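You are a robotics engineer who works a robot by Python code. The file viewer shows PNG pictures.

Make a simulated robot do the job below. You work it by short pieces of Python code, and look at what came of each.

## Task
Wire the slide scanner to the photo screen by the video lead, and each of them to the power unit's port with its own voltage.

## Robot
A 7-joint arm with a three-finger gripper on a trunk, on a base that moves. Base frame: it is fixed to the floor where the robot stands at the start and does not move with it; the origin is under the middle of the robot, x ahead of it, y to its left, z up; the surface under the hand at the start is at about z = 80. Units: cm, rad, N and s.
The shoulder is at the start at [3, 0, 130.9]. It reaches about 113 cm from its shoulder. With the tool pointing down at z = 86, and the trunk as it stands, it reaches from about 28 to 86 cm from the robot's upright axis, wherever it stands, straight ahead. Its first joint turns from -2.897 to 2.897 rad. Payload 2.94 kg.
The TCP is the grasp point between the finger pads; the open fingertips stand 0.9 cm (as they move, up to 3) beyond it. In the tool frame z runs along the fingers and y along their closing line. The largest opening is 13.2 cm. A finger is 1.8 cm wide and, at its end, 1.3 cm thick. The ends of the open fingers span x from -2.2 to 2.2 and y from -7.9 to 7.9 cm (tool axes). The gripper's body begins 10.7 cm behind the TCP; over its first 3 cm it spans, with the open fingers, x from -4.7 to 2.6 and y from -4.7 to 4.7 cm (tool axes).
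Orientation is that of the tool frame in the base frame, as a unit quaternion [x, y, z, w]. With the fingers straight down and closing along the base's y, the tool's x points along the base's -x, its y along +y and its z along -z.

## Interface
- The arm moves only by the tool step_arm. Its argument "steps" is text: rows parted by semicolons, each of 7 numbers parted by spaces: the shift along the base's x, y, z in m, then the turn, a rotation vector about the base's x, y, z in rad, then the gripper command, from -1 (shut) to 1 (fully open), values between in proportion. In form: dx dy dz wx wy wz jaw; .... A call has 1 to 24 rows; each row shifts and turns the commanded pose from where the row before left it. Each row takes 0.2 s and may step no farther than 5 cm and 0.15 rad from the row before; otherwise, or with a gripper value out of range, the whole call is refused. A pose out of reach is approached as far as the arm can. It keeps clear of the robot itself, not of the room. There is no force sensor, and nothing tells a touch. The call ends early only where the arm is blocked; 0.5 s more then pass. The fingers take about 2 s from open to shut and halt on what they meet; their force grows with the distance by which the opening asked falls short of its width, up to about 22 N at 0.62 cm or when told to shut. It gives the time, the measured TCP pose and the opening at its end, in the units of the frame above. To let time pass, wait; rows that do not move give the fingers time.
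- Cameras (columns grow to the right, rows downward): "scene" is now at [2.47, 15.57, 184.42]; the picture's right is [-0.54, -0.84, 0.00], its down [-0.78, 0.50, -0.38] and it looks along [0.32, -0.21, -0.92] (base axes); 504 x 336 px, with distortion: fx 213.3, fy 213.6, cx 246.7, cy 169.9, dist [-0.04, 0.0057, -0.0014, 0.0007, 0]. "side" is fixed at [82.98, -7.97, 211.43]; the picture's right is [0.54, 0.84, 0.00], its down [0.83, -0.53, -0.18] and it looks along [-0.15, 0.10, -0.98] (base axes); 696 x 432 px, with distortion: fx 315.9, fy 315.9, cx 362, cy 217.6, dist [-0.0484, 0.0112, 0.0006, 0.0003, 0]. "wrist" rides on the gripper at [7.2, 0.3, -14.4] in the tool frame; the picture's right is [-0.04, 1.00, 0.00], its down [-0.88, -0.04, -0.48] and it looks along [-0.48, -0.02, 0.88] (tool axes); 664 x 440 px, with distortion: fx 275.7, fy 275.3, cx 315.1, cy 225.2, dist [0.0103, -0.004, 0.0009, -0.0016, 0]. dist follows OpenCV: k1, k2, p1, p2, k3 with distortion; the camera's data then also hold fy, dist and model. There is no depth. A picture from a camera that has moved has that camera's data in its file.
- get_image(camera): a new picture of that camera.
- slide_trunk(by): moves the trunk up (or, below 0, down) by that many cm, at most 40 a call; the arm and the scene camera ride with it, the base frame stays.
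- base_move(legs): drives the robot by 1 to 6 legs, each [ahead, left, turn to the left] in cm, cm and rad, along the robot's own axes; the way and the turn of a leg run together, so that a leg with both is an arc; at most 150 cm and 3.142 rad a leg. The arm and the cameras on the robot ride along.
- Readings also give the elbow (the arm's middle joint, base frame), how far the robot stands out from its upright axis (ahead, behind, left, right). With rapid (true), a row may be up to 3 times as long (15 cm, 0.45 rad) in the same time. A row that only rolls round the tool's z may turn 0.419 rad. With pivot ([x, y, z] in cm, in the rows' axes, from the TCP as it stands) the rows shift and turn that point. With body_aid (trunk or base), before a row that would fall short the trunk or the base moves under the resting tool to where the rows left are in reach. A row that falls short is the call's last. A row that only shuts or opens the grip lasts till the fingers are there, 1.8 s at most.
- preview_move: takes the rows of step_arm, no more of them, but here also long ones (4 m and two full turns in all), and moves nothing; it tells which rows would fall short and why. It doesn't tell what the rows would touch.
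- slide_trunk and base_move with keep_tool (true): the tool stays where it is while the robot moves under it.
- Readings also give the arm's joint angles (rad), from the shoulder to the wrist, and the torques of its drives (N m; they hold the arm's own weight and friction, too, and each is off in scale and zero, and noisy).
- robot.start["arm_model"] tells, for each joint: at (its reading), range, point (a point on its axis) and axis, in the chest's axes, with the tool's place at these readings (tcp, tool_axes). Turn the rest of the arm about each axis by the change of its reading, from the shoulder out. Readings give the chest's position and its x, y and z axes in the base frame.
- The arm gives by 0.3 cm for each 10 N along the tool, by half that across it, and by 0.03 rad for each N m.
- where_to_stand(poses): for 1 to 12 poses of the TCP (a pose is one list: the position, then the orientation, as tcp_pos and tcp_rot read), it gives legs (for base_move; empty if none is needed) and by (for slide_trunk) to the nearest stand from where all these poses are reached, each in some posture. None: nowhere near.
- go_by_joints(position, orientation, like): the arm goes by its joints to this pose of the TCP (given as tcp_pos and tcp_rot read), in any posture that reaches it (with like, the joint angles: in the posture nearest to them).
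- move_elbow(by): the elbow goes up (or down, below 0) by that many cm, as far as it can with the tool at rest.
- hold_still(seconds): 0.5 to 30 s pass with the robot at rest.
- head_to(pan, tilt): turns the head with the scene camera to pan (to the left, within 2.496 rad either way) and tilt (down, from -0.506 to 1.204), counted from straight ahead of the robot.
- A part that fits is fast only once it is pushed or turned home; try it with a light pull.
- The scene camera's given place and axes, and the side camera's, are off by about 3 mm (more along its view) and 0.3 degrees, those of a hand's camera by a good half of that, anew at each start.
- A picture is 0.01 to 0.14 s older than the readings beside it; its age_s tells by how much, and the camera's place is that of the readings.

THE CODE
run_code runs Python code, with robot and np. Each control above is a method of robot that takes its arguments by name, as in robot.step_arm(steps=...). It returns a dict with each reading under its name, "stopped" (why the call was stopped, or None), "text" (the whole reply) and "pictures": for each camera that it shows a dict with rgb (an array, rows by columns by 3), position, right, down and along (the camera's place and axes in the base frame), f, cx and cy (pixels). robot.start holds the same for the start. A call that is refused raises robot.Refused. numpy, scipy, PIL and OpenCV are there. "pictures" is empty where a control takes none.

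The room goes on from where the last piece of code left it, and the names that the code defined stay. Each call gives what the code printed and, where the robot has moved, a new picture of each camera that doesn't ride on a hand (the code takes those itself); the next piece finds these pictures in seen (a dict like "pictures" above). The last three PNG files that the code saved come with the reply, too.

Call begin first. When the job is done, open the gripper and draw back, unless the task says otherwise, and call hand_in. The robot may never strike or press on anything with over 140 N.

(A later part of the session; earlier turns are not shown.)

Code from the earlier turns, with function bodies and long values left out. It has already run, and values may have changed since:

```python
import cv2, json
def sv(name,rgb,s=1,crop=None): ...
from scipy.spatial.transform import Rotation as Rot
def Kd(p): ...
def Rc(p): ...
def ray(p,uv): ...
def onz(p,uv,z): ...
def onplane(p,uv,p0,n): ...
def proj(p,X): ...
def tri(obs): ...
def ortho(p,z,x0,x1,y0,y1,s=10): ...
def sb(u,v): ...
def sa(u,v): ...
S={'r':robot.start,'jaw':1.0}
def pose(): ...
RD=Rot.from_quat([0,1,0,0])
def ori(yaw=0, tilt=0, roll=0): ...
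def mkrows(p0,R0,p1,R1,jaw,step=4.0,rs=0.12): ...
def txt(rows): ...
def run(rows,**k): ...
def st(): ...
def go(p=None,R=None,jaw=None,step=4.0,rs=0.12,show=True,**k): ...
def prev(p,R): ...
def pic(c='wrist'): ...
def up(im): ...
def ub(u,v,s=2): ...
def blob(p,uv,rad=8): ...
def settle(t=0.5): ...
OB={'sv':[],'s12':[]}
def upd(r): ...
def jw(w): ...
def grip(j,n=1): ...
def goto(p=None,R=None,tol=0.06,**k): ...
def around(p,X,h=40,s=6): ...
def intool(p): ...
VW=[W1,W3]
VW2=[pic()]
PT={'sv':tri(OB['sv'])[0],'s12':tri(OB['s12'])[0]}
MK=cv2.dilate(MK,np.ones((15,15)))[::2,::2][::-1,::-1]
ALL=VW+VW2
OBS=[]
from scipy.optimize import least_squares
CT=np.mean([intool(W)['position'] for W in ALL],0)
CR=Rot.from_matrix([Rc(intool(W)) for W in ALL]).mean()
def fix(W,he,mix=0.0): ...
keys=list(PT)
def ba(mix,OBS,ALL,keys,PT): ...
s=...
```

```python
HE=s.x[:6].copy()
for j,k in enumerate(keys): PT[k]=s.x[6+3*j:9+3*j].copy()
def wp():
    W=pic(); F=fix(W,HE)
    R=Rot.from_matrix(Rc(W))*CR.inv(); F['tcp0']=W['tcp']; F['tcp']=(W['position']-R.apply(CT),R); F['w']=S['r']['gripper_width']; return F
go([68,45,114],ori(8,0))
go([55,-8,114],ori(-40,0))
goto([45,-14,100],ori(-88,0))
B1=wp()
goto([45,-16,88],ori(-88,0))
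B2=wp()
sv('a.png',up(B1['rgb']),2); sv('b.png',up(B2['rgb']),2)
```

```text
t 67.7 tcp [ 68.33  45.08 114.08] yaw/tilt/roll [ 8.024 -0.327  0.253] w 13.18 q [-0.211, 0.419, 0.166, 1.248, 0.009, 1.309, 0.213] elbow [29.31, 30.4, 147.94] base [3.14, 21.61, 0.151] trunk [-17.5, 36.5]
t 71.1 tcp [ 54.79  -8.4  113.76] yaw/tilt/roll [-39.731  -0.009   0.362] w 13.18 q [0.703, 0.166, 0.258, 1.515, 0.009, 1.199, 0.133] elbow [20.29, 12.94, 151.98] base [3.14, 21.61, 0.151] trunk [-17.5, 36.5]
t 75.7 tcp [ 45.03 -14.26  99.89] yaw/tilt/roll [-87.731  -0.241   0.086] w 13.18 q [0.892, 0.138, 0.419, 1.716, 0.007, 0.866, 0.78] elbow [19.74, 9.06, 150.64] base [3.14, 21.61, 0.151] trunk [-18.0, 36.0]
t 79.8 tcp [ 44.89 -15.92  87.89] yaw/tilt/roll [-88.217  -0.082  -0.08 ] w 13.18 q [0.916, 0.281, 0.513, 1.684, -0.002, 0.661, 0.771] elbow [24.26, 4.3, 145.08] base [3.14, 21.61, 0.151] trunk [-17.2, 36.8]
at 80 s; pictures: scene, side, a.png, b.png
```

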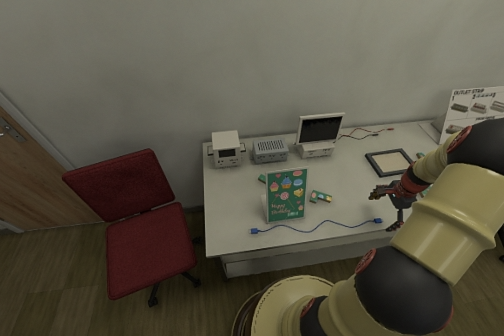

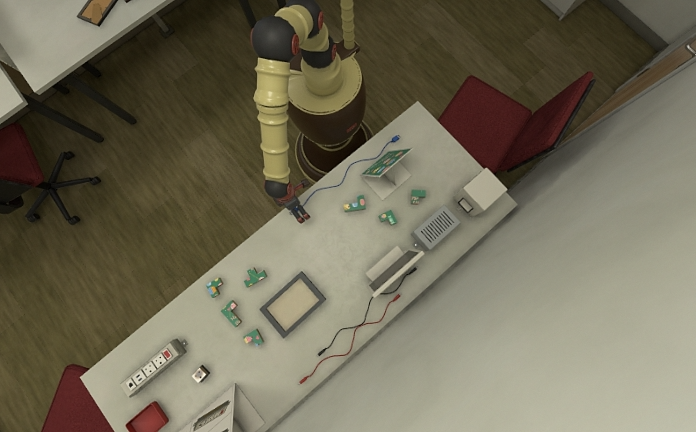

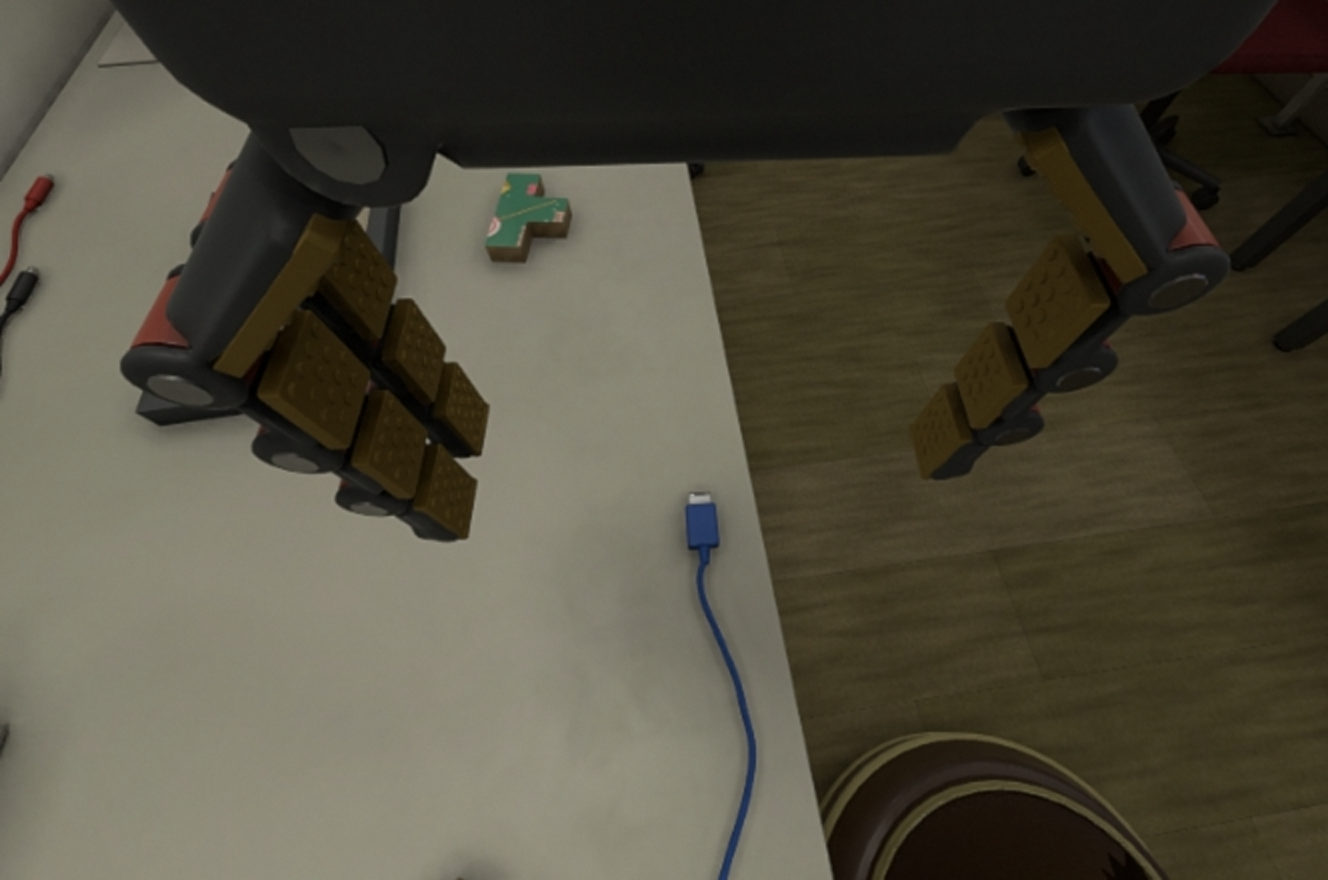

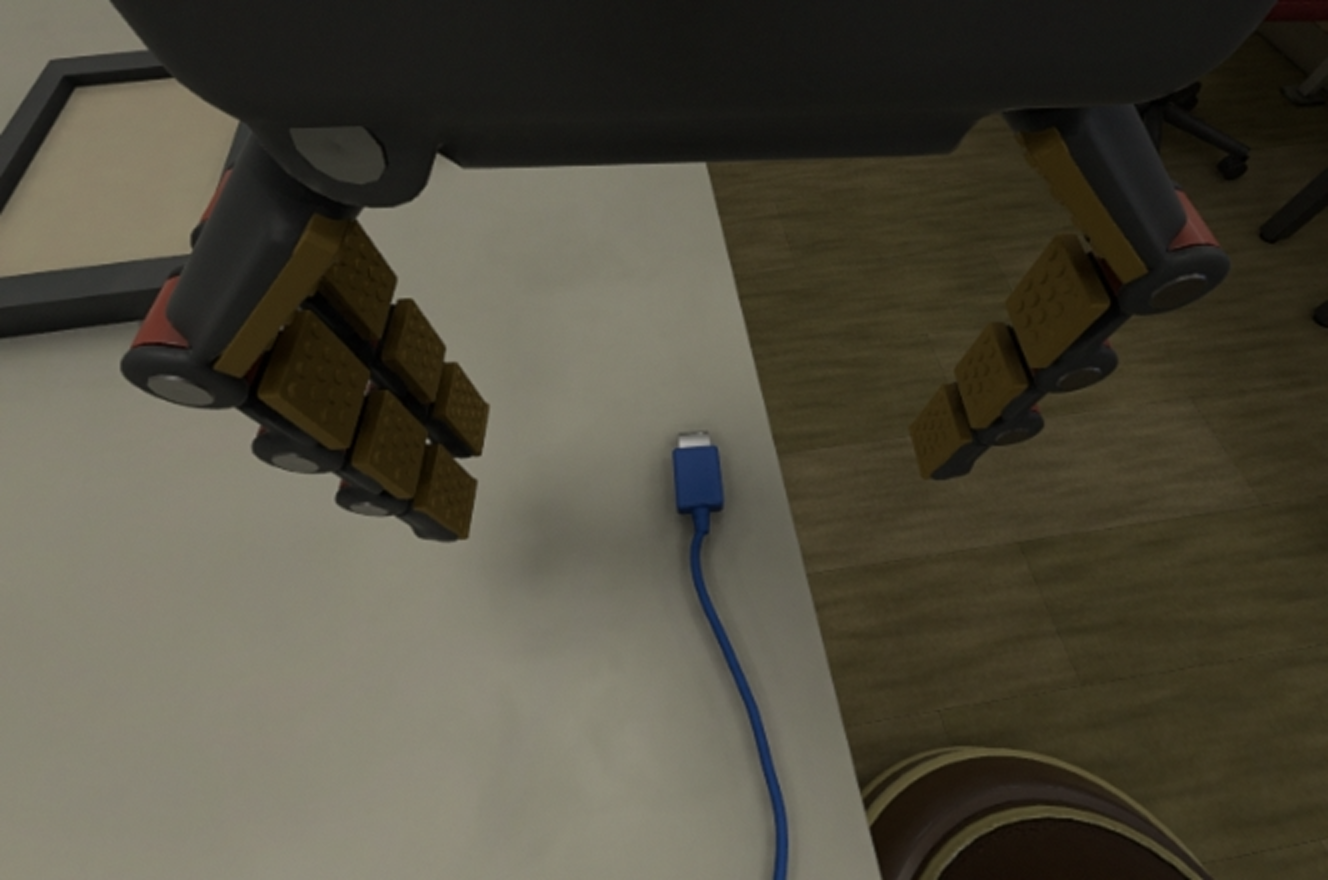

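```python
goto([47,-18,87],ori(-10,25))
B3=wp()
goto([47,-18,87],ori(-150,15))
B4=wp()
def zoom(p,c,h=30,s=12,gam=1.0,pts=None,lines=None):
    # upright zoom about raw px c ; returns image and function back to raw px
    u,v=int(round(c[0])),int(round(c[1]))
    pad=cv2.copyMakeBorder(p['rgb'],200,200,200,200,cv2.BORDER_CONSTANT)
    im=cv2.resize(up(pad[v-h+200:v+h+200,u-h+200:u+h+200]),None,fx=s,fy=s,interpolation=cv2.INTER_CUBIC)
    if gam!=1: im=(255*(im/255.)**gam).astype(np.uint8)
    back=lambda x,y:np.array([u+h-1-((x+.5)/s-.5),v+h-1-((y+.5)/s-.5)])
    fw=lambda q:(int(round((u+h-1-q[0]+.5)*s-.5)),int(round((v+h-1-q[1]+.5)*s-.5)))
    if pts is not None:
        for q in proj(p,pts): cv2.circle(im,fw(q),2,(255,255,0),-1)
    if lines is not None:
        for a,b in lines:
            q=proj(p,[a,b]); cv2.line(im,fw(q[0]),fw(q[1]),(0,255,0),1)
    return im,back
Z=[zoom(B,proj(B,[44.8,-17.8,80.6])[0],30,10,0.7) for B in (B1,B2,B3,B4)]
sv('a.png',np.vstack([np.hstack([Z[0][0],Z[1][0]]),np.hstack([Z[2][0],Z[3][0]])]))
```

```text
t 84.2 tcp [ 46.93 -17.97  86.97] yaw/tilt/roll [-10.031  24.78    0.325] w 13.18 q [1.051, -0.026, 0.991, 1.545, 0.787, 0.412, -1.424] elbow [18.23, 5.94, 142.7] base [3.14, 21.61, 0.151] trunk [-17.2, 36.8]
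t 90.6 tcp [ 46.95 -17.97  86.99] yaw/tilt/roll [-149.97    14.742   -0.029] w 13.18 q [0.805, 0.38, 0.543, 1.503, -0.323, 0.838, 2.19] elbow [28.63, 4.21, 141.61] base [3.14, 21.61, 0.151] trunk [-17.2, 36.8]
at 91 s; pictures: scene, side, a.png
```

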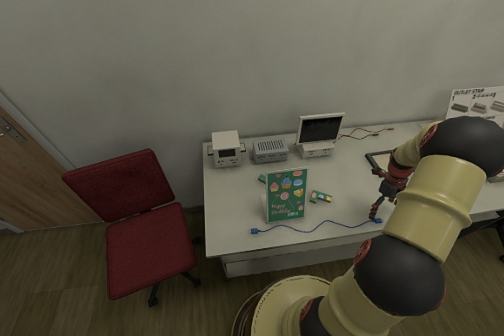

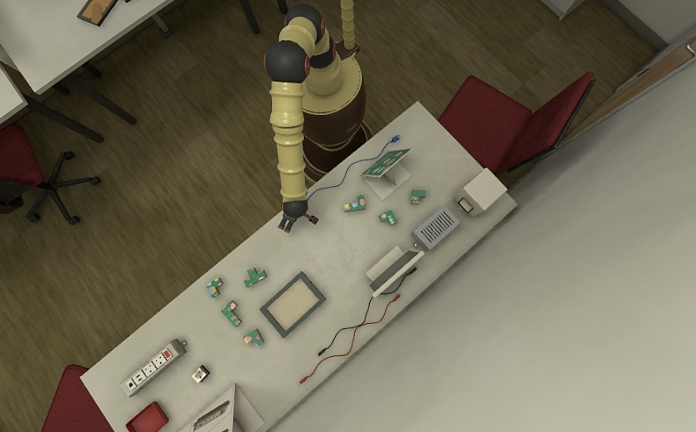

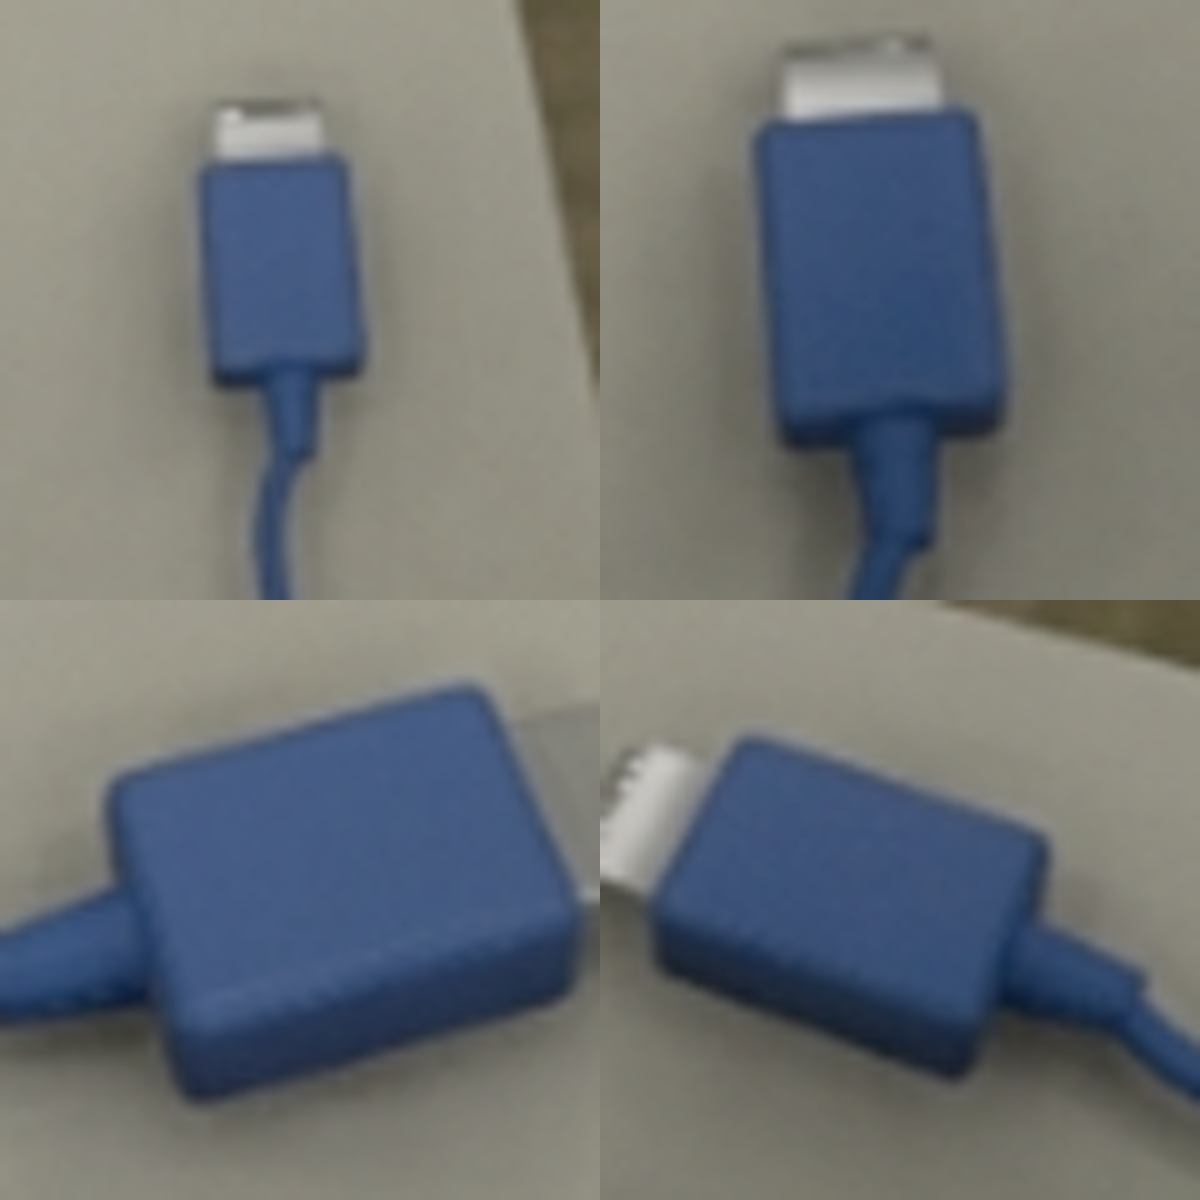

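```python
SPH=np.array([[np.cos(a)*np.cos(b),np.sin(a)*np.cos(b),np.sin(b)] for a in np.linspace(0,2*np.pi,12,endpoint=False) for b in np.linspace(-np.pi/2,np.pi/2,7)])
def boxpts(L,Wd,H,r):
    # origin at centre of the body's front face, x forward
    c=np.array([[x,y,z] for x in (-L+r,-r) for y in (-Wd/2+r,Wd/2-r) for z in (-H/2+r,H/2-r)])
    return (c[:,None]+r*SPH[None]).reshape(-1,3)
def sdist(uv,pts):
    idx=cv2.convexHull(uv.astype(np.float32),returnPoints=False).ravel(); h=uv[idx]
    e=np.roll(h,-1,0)-h; l=np.linalg.norm(e,axis=1); ok=l>1e-6; h=h[ok]; e=e[ok]/l[ok,None]
    n=np.stack([e[:,1],-e[:,0]],1)
    n*=np.sign(((h-h.mean(0))*n).sum(1))[:,None]
    return ((pts[:,None]-h[None])*n[None]).sum(2).max(1)
def contour(p,c,h,fn,s=6):
    u,v=int(round(c[0])),int(round(c[1]))
    im=cv2.resize(p['rgb'][v-h:v+h,u-h:u+h].astype(np.float32),None,fx=s,fy=s,interpolation=cv2.INTER_CUBIC)
    m=fn(im).astype(np.uint8); cs,_=cv2.findContours(m,cv2.RETR_EXTERNAL,cv2.CHAIN_APPROX_NONE)
    cc=max(cs,key=cv2.contourArea).reshape(-1,2)[::3].astype(float)
    return (cc+.5)/s-.5+[u-h,v-h]
print(B2['rgb'][200,315],B2['rgb'][200,290])
blue=lambda im:(im[...,0]<62)&(im[...,2]-im[...,0]>3)
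BV=[B1,B2,B3,B4]; CS=[contour(B,proj(B,[44.8,-17.8,80.6])[0],40,blue) for B in BV]
def mod(x): return Rot.from_euler('z',x[3]).apply(boxpts(x[4],x[5],x[6],0.15))+x[:3]
def f(x): return np.concatenate([sdist(proj(B,mod(x)),c) for B,c in zip(BV,CS)])
x=np.array([44.9,-19.3,80.5,np.radians(-88),3.1,2.0,1.0])
for fs in (2,0.7,0.4): x=least_squares(f,x,loss='cauchy',f_scale=fs).x
print(x,np.degrees(x[3]),np.median(np.abs(f(x))))
for B,c in zip(BV,CS):
    def g(y): return sdist(proj(B,mod(np.r_[y[0],y[1],x[2],y[2],x[4:]])),c)
    y=least_squares(g,x[[0,1,3]],loss='cauchy',f_scale=0.4).x; print(y[:2],np.degrees(y[2]))
xb=x.copy()
Rb=Rot.from_euler('z',x[3])
pts=Rb.apply([[a,b,0.22] for a in (0,0.5,1.0) for b in (-.7,.7)])+x[:3]
Z=[zoom(B,proj(B,[44.8,-19,80.6])[0],30,10,0.7,pts=np.vstack([pts,mod(x)[::5]])) for B in (B1,B2,B3,B4)]
sv('a.png',np.vstack([np.hstack([Z[0][0],Z[1][0]]),np.hstack([Z[2][0],Z[3][0]])]))
```

```text
[29 47 83] [97 95 83]
[ 45.033 -19.514  80.408  -1.5     4.296   1.998   0.984] -85.93119594890734 0.7655445753304321
[ 45.064 -19.472] -86.05874689726828
[ 45.074 -19.4  ] -85.53104395531493
[ 45.029 -19.519] -85.79391787305718
[ 45.016 -19.531] -85.92799762546069
at 91 s; pictures: a.png
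```

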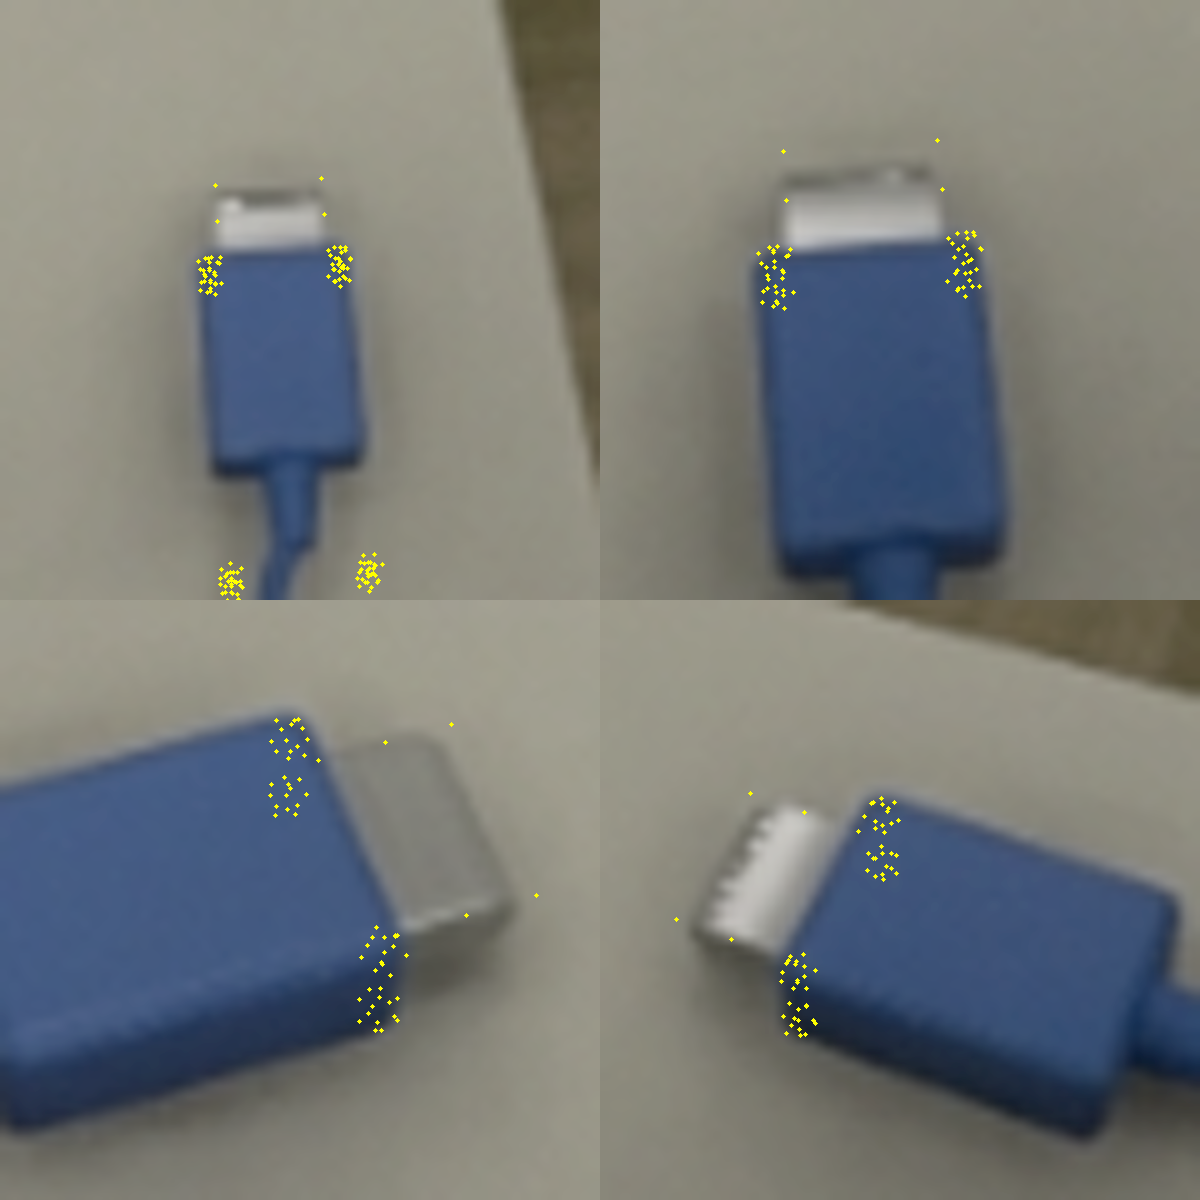

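```python
x=xb.copy(); x[4]=2.8
x=least_squares(f,x,loss='cauchy',f_scale=0.25).x; print(x,np.degrees(x[3])); xb=x.copy()
def cpose():
    W=wp(); return W['tcp'],W
def fine(p,R,tol=0.05,rt=0.004,n=3,step=4.0,show=True):
    p=np.array(p,float)
    for i in range(n+1):
        (p0,R0),W=cpose()
        e=np.linalg.norm(p-p0); er=(R*R0.inv()).magnitude()
        if (e<tol and er<rt) or i==n: break
        r=run(mkrows(p0,R0,p,R,S['jaw'],step)); settle()
        if r.get('stopped'): (p0,R0),W=cpose(); break
    if show: print('err',p0-p,np.degrees((R0*R.inv()).as_rotvec()),'t',S['r']['clock'],'w',S['r']['gripper_width'],'q',S['r']['joint angles'])
    return W
def hd(yaw): return np.array([np.cos(np.radians(yaw)),np.sin(np.radians(yaw)),0])
yaw=np.degrees(xb[3]); Rg=ori(yaw,2)
pg=xb[:3]-Rg.apply([-2.27,0,2.55]); print(pg)
go(pg+[0,0,5],Rg); grip(jw(4.0),2)
W=fine(pg+[0,0,1.5],Rg)
def tz(W,X=(-1,0,2.5),h=60,s=8,gam=0.7,**k): return zoom(W,proj(W,W['tcp'][0]+W['tcp'][1].apply(X))[0],h,s,gam,**k)[0]
sv('a.png',tz(W))
```

```text
[ 45.036 -19.51   80.401  -1.496   2.791   1.982   1.032] -85.7373760355732
[ 44.861 -17.159  82.87 ]
t 93.1 tcp [ 44.89 -17.06  87.9 ] yaw/tilt/roll [-85.861   1.955   0.254] w 13.18 q [0.925, 0.267, 0.539, 1.667, -0.03, 0.634, 0.742] elbow [23.46, 4.14, 145.28] base [3.14, 21.61, 0.151] trunk [-17.2, 36.8]
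width 3.96
err [-0.129  0.108 -0.086] [ 0.187 -0.091 -0.298] t 99.0 w 3.96 q [0.925, 0.318, 0.567, 1.651, -0.033, 0.576, 0.747]
at 99 s; pictures: scene, side, a.png
```

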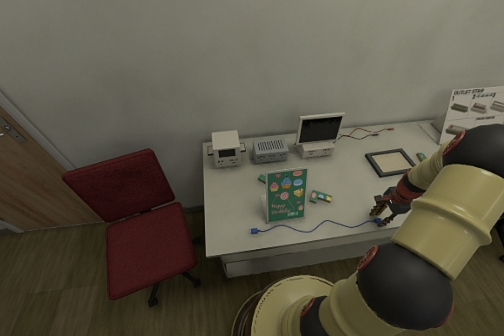

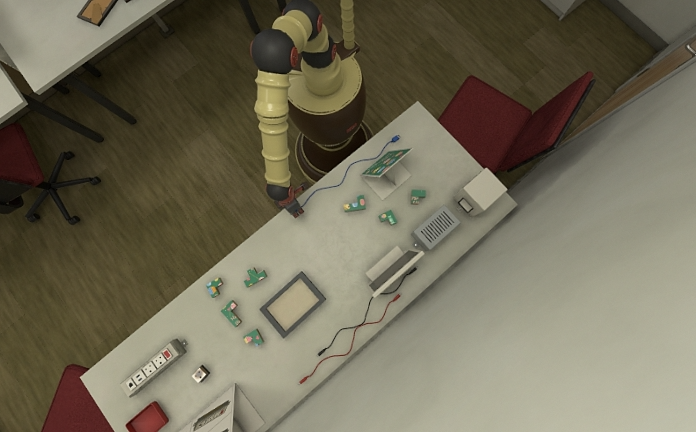

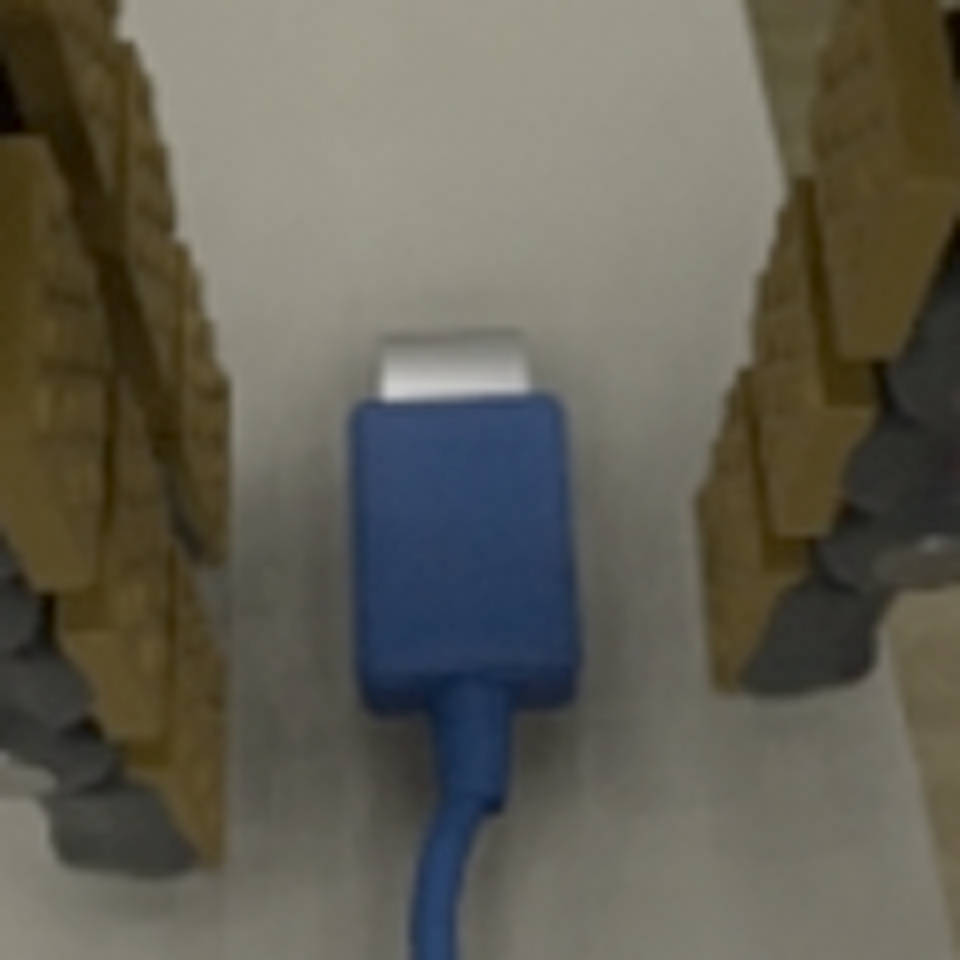

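```python
def plugshift(W):
    c=contour(W,proj(W,xb[:3]+[0,1.4,0])[0],30,blue)
    def g(y): return sdist(proj(W,mod(np.r_[y[0],y[1],xb[2],y[2],xb[4:]])),c)
    y=least_squares(g,xb[[0,1,3]],loss='cauchy',f_scale=0.25).x
    return np.array([y[0],y[1],xb[2]])
def rel(d,w=(0,0,0),n=1,st_=True):
    r=run([list(np.array(d,float)/100/n)+list(np.array(w,float)/n)+[S['jaw']]]*n)
    if st_: settle()
    return r
for d in [None,(0,0,0),(0,0,0),(0.05,0,0),(0.05,0,0),(0.05,0,0),(0.05,0,0),(-0.05,0,0),(-0.05,0,0),(-0.05,0,0),(0,-.1,0),(0,-.1,0),(0,.1,0),(0,0,0)]:
    if d is not None: rel(d)
    W=wp(); ps=plugshift(W)
    print(d,'tcp',W['tcp0'][0],'cam',W['tcp'][0],'plug',ps[:2],'tcp-plug',(W['tcp'][0]-ps)[:2])
```

```text
None tcp [ 44.8  -17.24  84.29] cam [ 44.732 -17.052  84.284] plug [ 45.053 -19.402] tcp-plug [-0.321  2.35 ]
(0, 0, 0) tcp [ 44.8  -17.24  84.29] cam [ 44.732 -17.052  84.274] plug [ 45.009 -19.399] tcp-plug [-0.277  2.347]
(0, 0, 0) tcp [ 44.8  -17.24  84.29] cam [ 44.731 -17.052  84.274] plug [ 45.062 -19.4  ] tcp-plug [-0.33   2.348]
(0.05, 0, 0) tcp [ 44.98 -17.16  84.36] cam [ 44.761 -17.035  84.381] plug [ 44.95 -19.45] tcp-plug [-0.189  2.414]
(0.05, 0, 0) tcp [ 44.99 -17.2   84.39] cam [ 44.884 -17.177  84.288] plug [ 45.033 -19.545] tcp-plug [-0.149  2.368]
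(0.05, 0, 0) tcp [ 45.14 -17.26  84.14] cam [ 44.998 -17.321  84.245] plug [ 45.05  -19.626] tcp-plug [-0.053  2.304]
(0.05, 0, 0) tcp [ 45.14 -17.26  84.14] cam [ 44.998 -17.321  84.245] plug [ 45.058 -19.627] tcp-plug [-0.06   2.306]
(-0.05, 0, 0) tcp [ 45.14 -17.26  84.14] cam [ 44.998 -17.321  84.245] plug [ 45.039 -19.621] tcp-plug [-0.041  2.3  ]
(-0.05, 0, 0) tcp [ 44.98 -17.19  84.26] cam [ 44.848 -17.155  84.372] plug [ 45.004 -19.54 ] tcp-plug [-0.156  2.385]
(-0.05, 0, 0) tcp [ 44.98 -17.19  84.26] cam [ 44.848 -17.145  84.372] plug [ 45.005 -19.53 ] tcp-plug [-0.157  2.385]
(0, -0.1, 0) tcp [ 44.92 -17.32  84.22] cam [ 44.834 -17.34   84.249] plug [ 45.032 -19.533] tcp-plug [-0.199  2.193]
(0, -0.1, 0) tcp [ 44.84 -17.29  84.22] cam [ 44.8   -17.328  84.354] plug [ 45.073 -19.485] tcp-plug [-0.273  2.157]
(0, 0.1, 0) tcp [ 44.84 -17.29  84.22] cam [ 44.799 -17.328  84.354] plug [ 45.068 -19.483] tcp-plug [-0.269  2.154]
(0, 0, 0) tcp [ 44.84 -17.29  84.22] cam [ 44.799 -17.328  84.354] plug [ 45.069 -19.482] tcp-plug [-0.269  2.153]
at 111 s; pictures: scene, side
```

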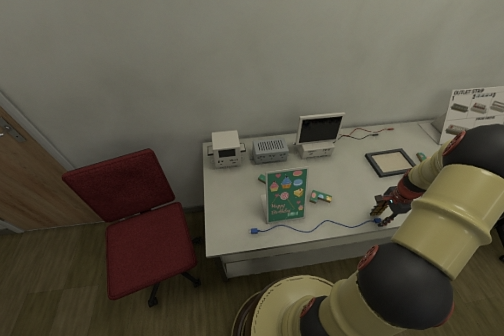

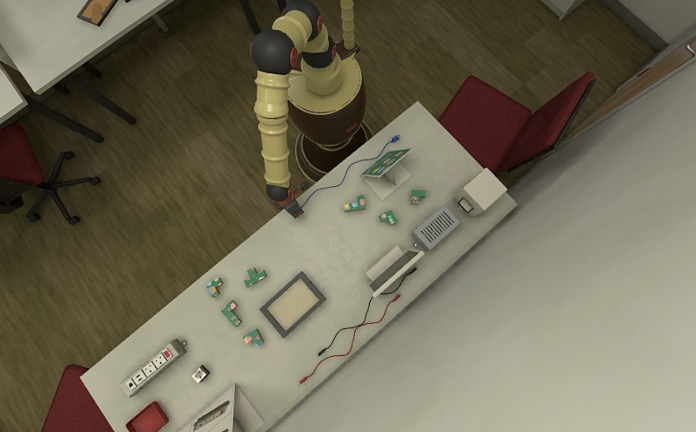

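```python
def tp(W): return (W['tcp'][0]+W['tcp0'][0])/2
rel([0.1,0.15,82.98-84.29],n=2)
W=wp(); ps=plugshift(W); print(W['tcp0'][0],W['tcp'][0],'plug in tool',W['tcp'][1].inv().apply(ps-W['tcp'][0]))
sv('a.png',tz(W))
```

```text
[ 45.04 -17.27  83.03] [ 44.943 -17.186  83.012] plug in tool [-2.237 -0.062  2.683]
at 112 s; pictures: scene, side, a.png
```

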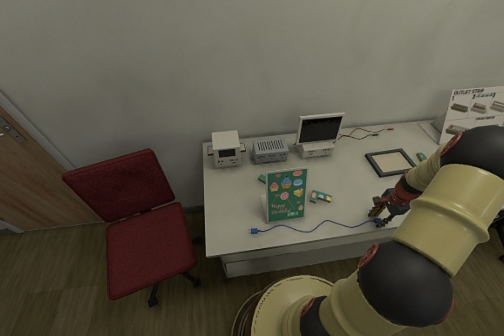

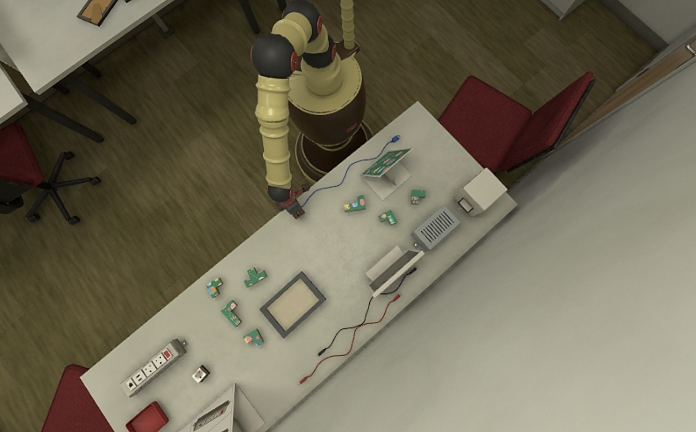

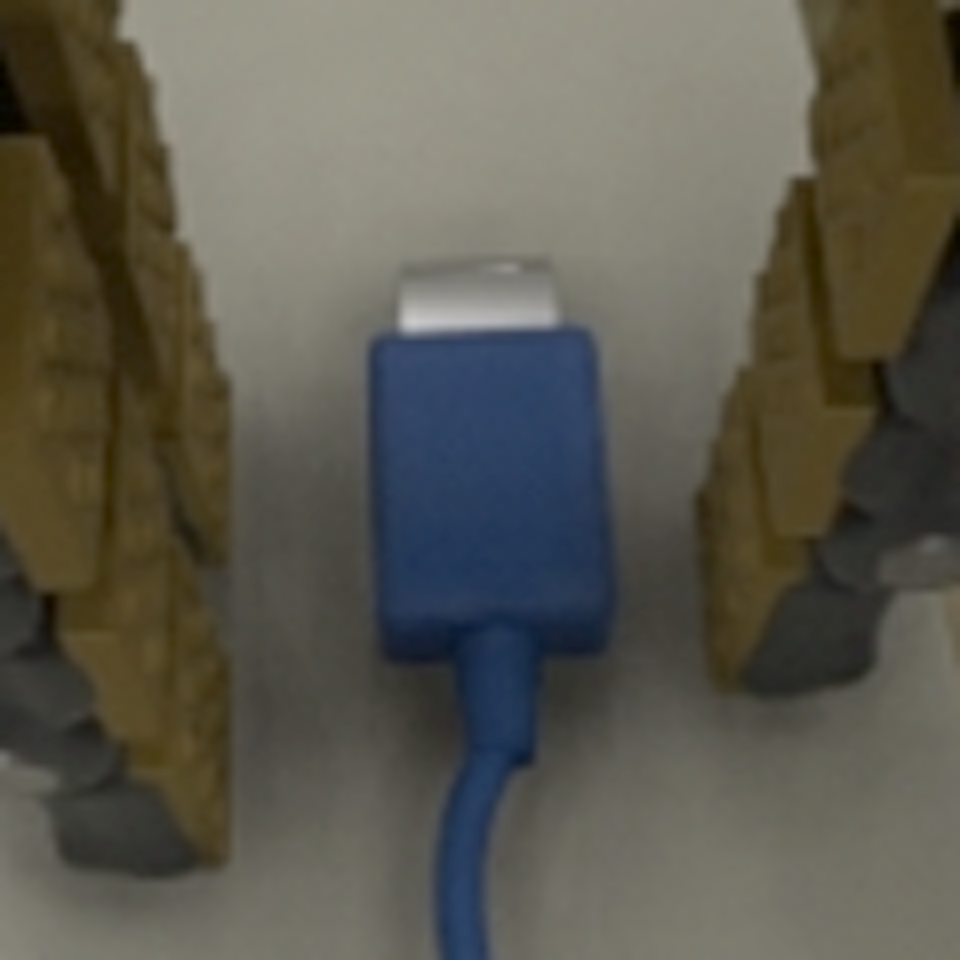

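```python
rel([-0.17,0,0.05])
G0=wp(); ps=plugshift(G0); print('plug in tool',G0['tcp'][1].inv().apply(ps-G0['tcp'][0]))
grip(jw(2.4),1); grip(-1,2)
G1=wp()
rel([0,0,3],n=2); G2=wp(); print(S['r']['gripper_width'])
sv('a.png',np.hstack([tz(G1,h=45),tz(G2,h=45)]))
```

```text
plug in tool [-2.314  0.075  2.759]
width 2.37
width 2.03
2.03
at 118 s; pictures: scene, side, a.png
```

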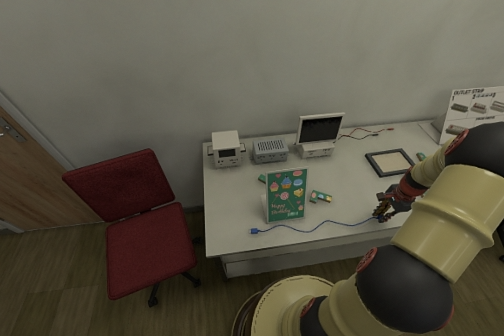

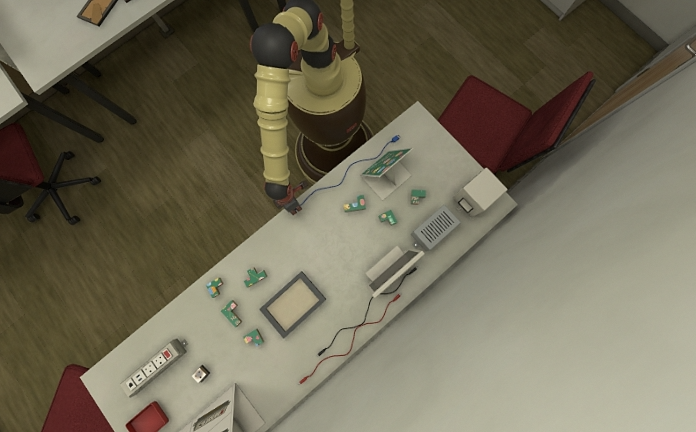

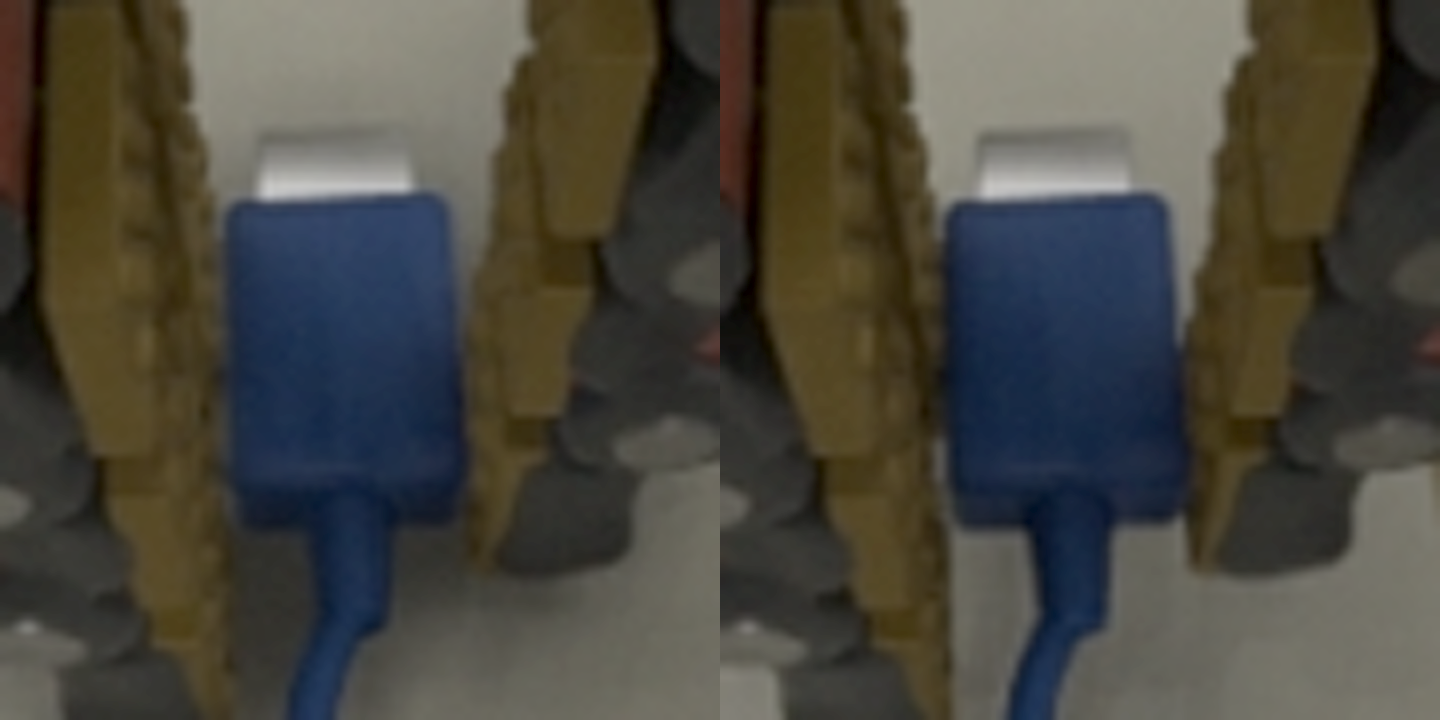

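```python
TC=intool(G2); TC={k:TC[k] for k in ('position','right','down','along','f','fy','cx','cy','dist')}
def tc(W): q=dict(TC); q['rgb']=W['rgb']; return q
def blue2(im):
    r=(im[...,2]-im[...,0])/(im[...,2]+im[...,0]+1); return r>0.14
R0p=RD.inv()  # plug frame (x fwd, z up) in the tool frame at zero tilt
def plugR(x): return R0p*Rot.from_euler('zyx',[x[3],x[4],x[5]],degrees=True)
VP=boxpts(2.8,2.0,1.0,0.15)
def fitheld(W,z0,pitch0,fn=blue2,sz=0.05):
    q=tc(W); c=contour(q,proj(q,[-1,0,2.6])[0],32,fn)
    def g(x): return np.r_[sdist(proj(q,plugR(x).apply(VP)+x[:3]),c)]
    def gg(x):
        r=g(x); r=np.sign(r)*0.3*np.sqrt(np.log1p((r/0.3)**2))
        return np.r_[r/1.0,(x[2]-z0)/sz,(x[4]-pitch0)/1.0,x[5]/1.0]
    x=least_squares(gg,[-2.3,0,z0,0,pitch0,0],diff_step=None).x
    return x
for W in (G0,G1,G2): print(fitheld(W,2.7,2),fitheld(W,2.7,2,sz=1), fitheld(W,2.7,2,fn=blue,sz=1) if W is G0 else '')
for W in (G0,G1): print(W['tcp'][0],W['tcp0'][0],(W['tcp'][1]*RD.inv()).as_euler('yxz',degrees=True))
HP=fitheld(G2,2.7,2)
def heldimg(W,HP,extra=None,h=45,s=10):
    q=tc(W); R=plugR(HP)
    m=R.apply([[0,.7,.225],[.85,.7,.225],[.85,-.7,.225],[0,-.7,.225]])+HP[:3]
    b=R.apply([[0,1,.5],[-2.8,1,.5],[-2.8,-1,.5],[0,-1,.5]])+HP[:3]
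    return zoom(q,proj(q,[-2,0,2.5])[0],h,s,0.7,pts=np.vstack([m,b]),lines=extra)[0]
sv('a.png',heldimg(G2,HP))
```

```text
[-2.323  0.11   2.747  0.224  1.926  0.037] [-2.413  0.102  2.92   0.115  1.993 -0.07 ] [-2.052  0.121  2.28   0.295  2.181 -0.064]
[-2.414  0.117  2.74   0.575  1.777 -0.172] [-2.596  0.086  3.087 -0.668  1.523 -0.185] 
[-2.418  0.144  2.751  0.671  1.745 -0.055] [-2.63   0.106  3.144 -0.048  1.772 -0.315] 
[ 44.803 -17.176  83.082] [ 44.74 -17.22  83.06] [ -1.883   0.155 -86.056]
[ 44.813 -17.195  83.041] [ 44.73 -17.14  83.  ] [ -1.795   0.107 -85.884]
at 118 s; pictures: a.png
```

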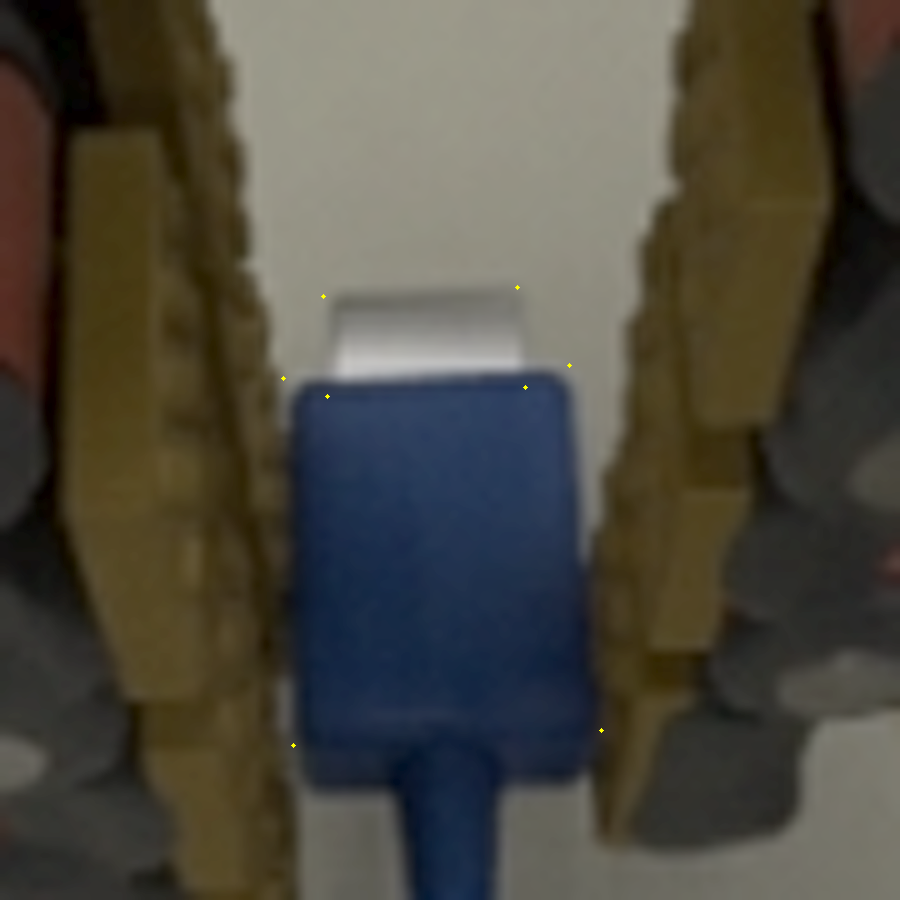

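```python
go([48,-26,95],ori(-86,2),step=2)
go([52,-26,112],ori(-60,2),step=2); settle()
def views(X=None):
    a=pic('scene'); b=pic('side')
    sv('a.png',a['rgb'],5,(190,95,430,260)); sv('b.png',ortho(b,80,28,110,-60,66,10)); return a,b
views();
```

```text
t 119.5 tcp [ 48.36 -25.98  95.15] yaw/tilt/roll [-86.028   1.866   0.016] w 2.03 q [0.984, 0.384, 0.408, 1.436, -0.026, 0.878, 0.679] elbow [24.25, 1.43, 144.34] base [3.14, 21.61, 0.151] trunk [-17.2, 36.8]
t 121.8 tcp [ 51.72 -25.91 111.92] yaw/tilt/roll [-59.84    2.244   0.234] w 2.03 q [0.949, 0.356, 0.248, 1.279, -0.005, 1.216, 0.243] elbow [22.65, 4.53, 147.98] base [3.14, 21.61, 0.151] trunk [-17.2, 36.8]
at 122 s; pictures: scene, side, a.png, b.png
```

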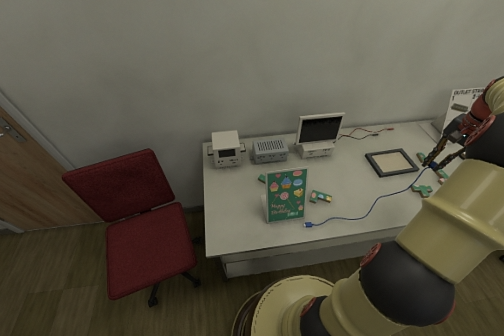

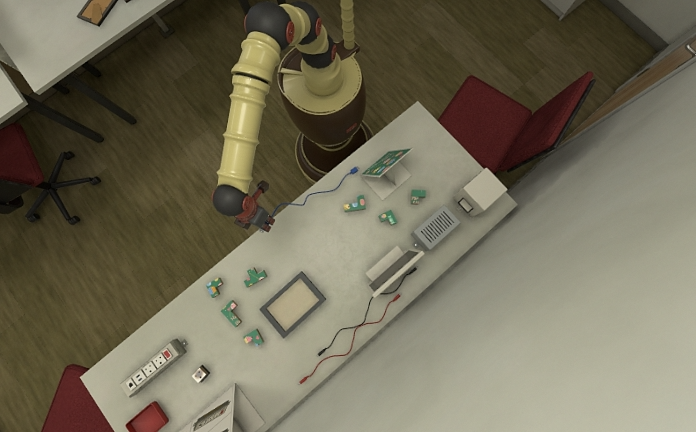

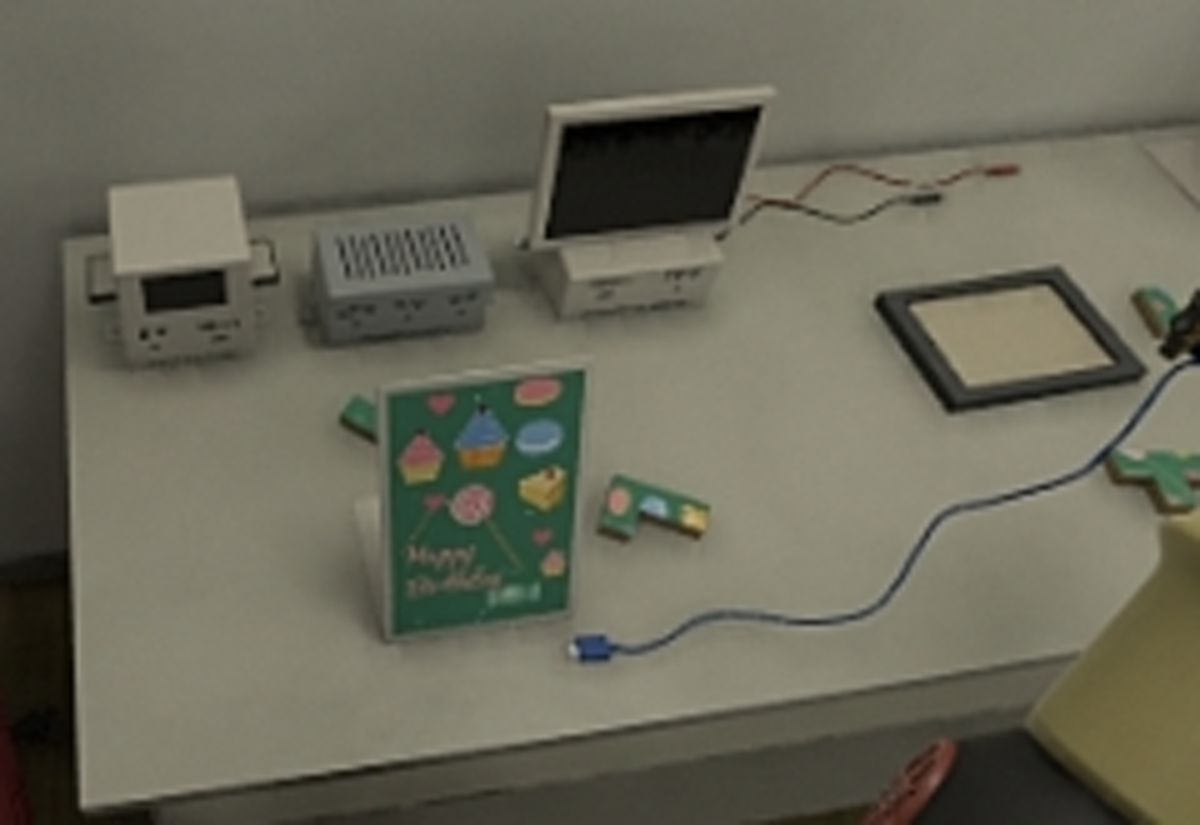

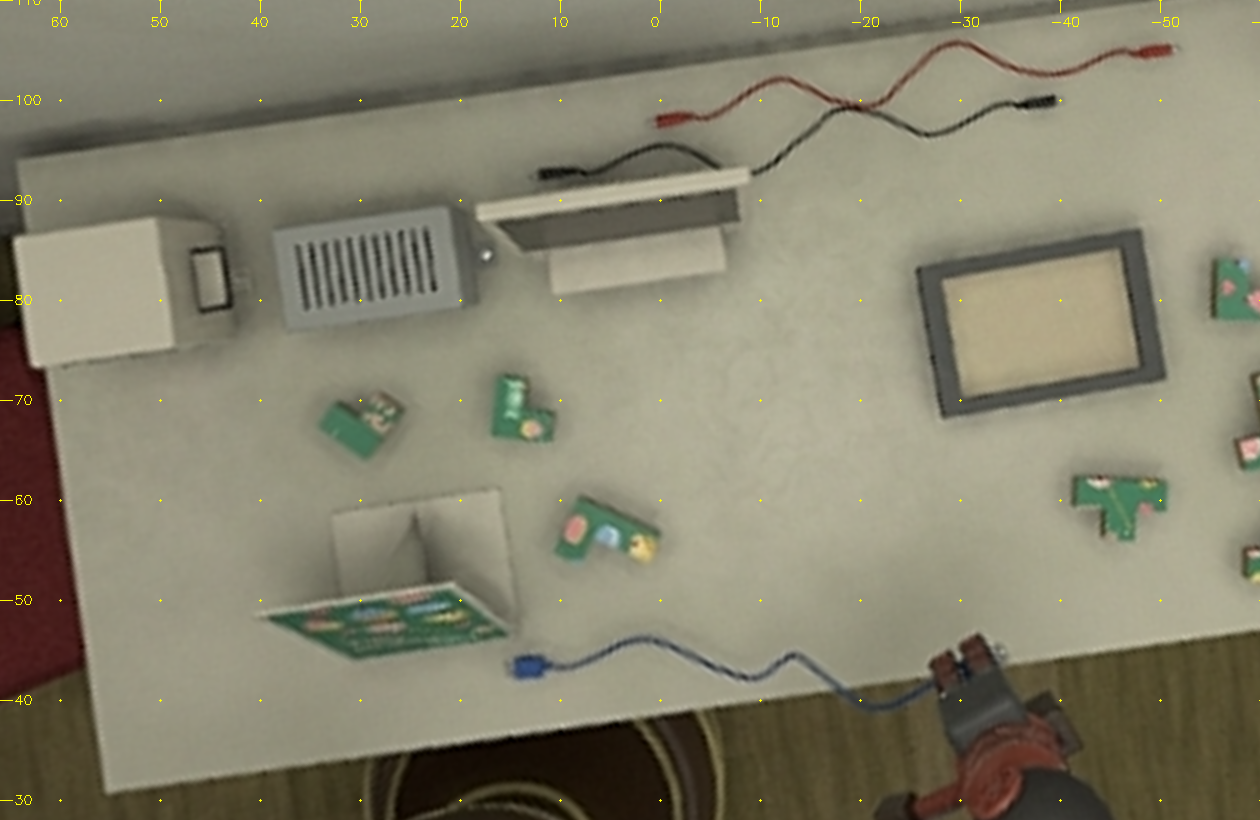

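```python
go([64,-30,114],ori(-60,2),step=2)
go([68,-27,124],ori(-45,2),step=2); settle()
views();
```

```text
t 124.9 tcp [ 64.19 -30.25 113.87] yaw/tilt/roll [-60.      1.947   0.066] w 2.03 q [0.873, 0.768, 0.063, 0.782, -0.009, 1.491, 0.321] elbow [32.4, -1.61, 138.82] base [3.14, 21.61, 0.151] trunk [-17.2, 36.8]
!! out of reach, approached as far as the arm can: row 6 (row 6: the arm is stretched; short by 1.5 cm and 0.035 rad)
t 126.6 tcp [ 67.56 -27.52 123.08] yaw/tilt/roll [-46.926   2.047  -0.111] w 2.03 q [0.819, 1.077, -0.176, 0.309, -0.007, 1.89, 0.143] elbow [37.13, -3.12, 132.03] base [3.14, 21.61, 0.151] trunk [-17.2, 36.8]
at 128 s; pictures: scene, side, a.png, b.png
```

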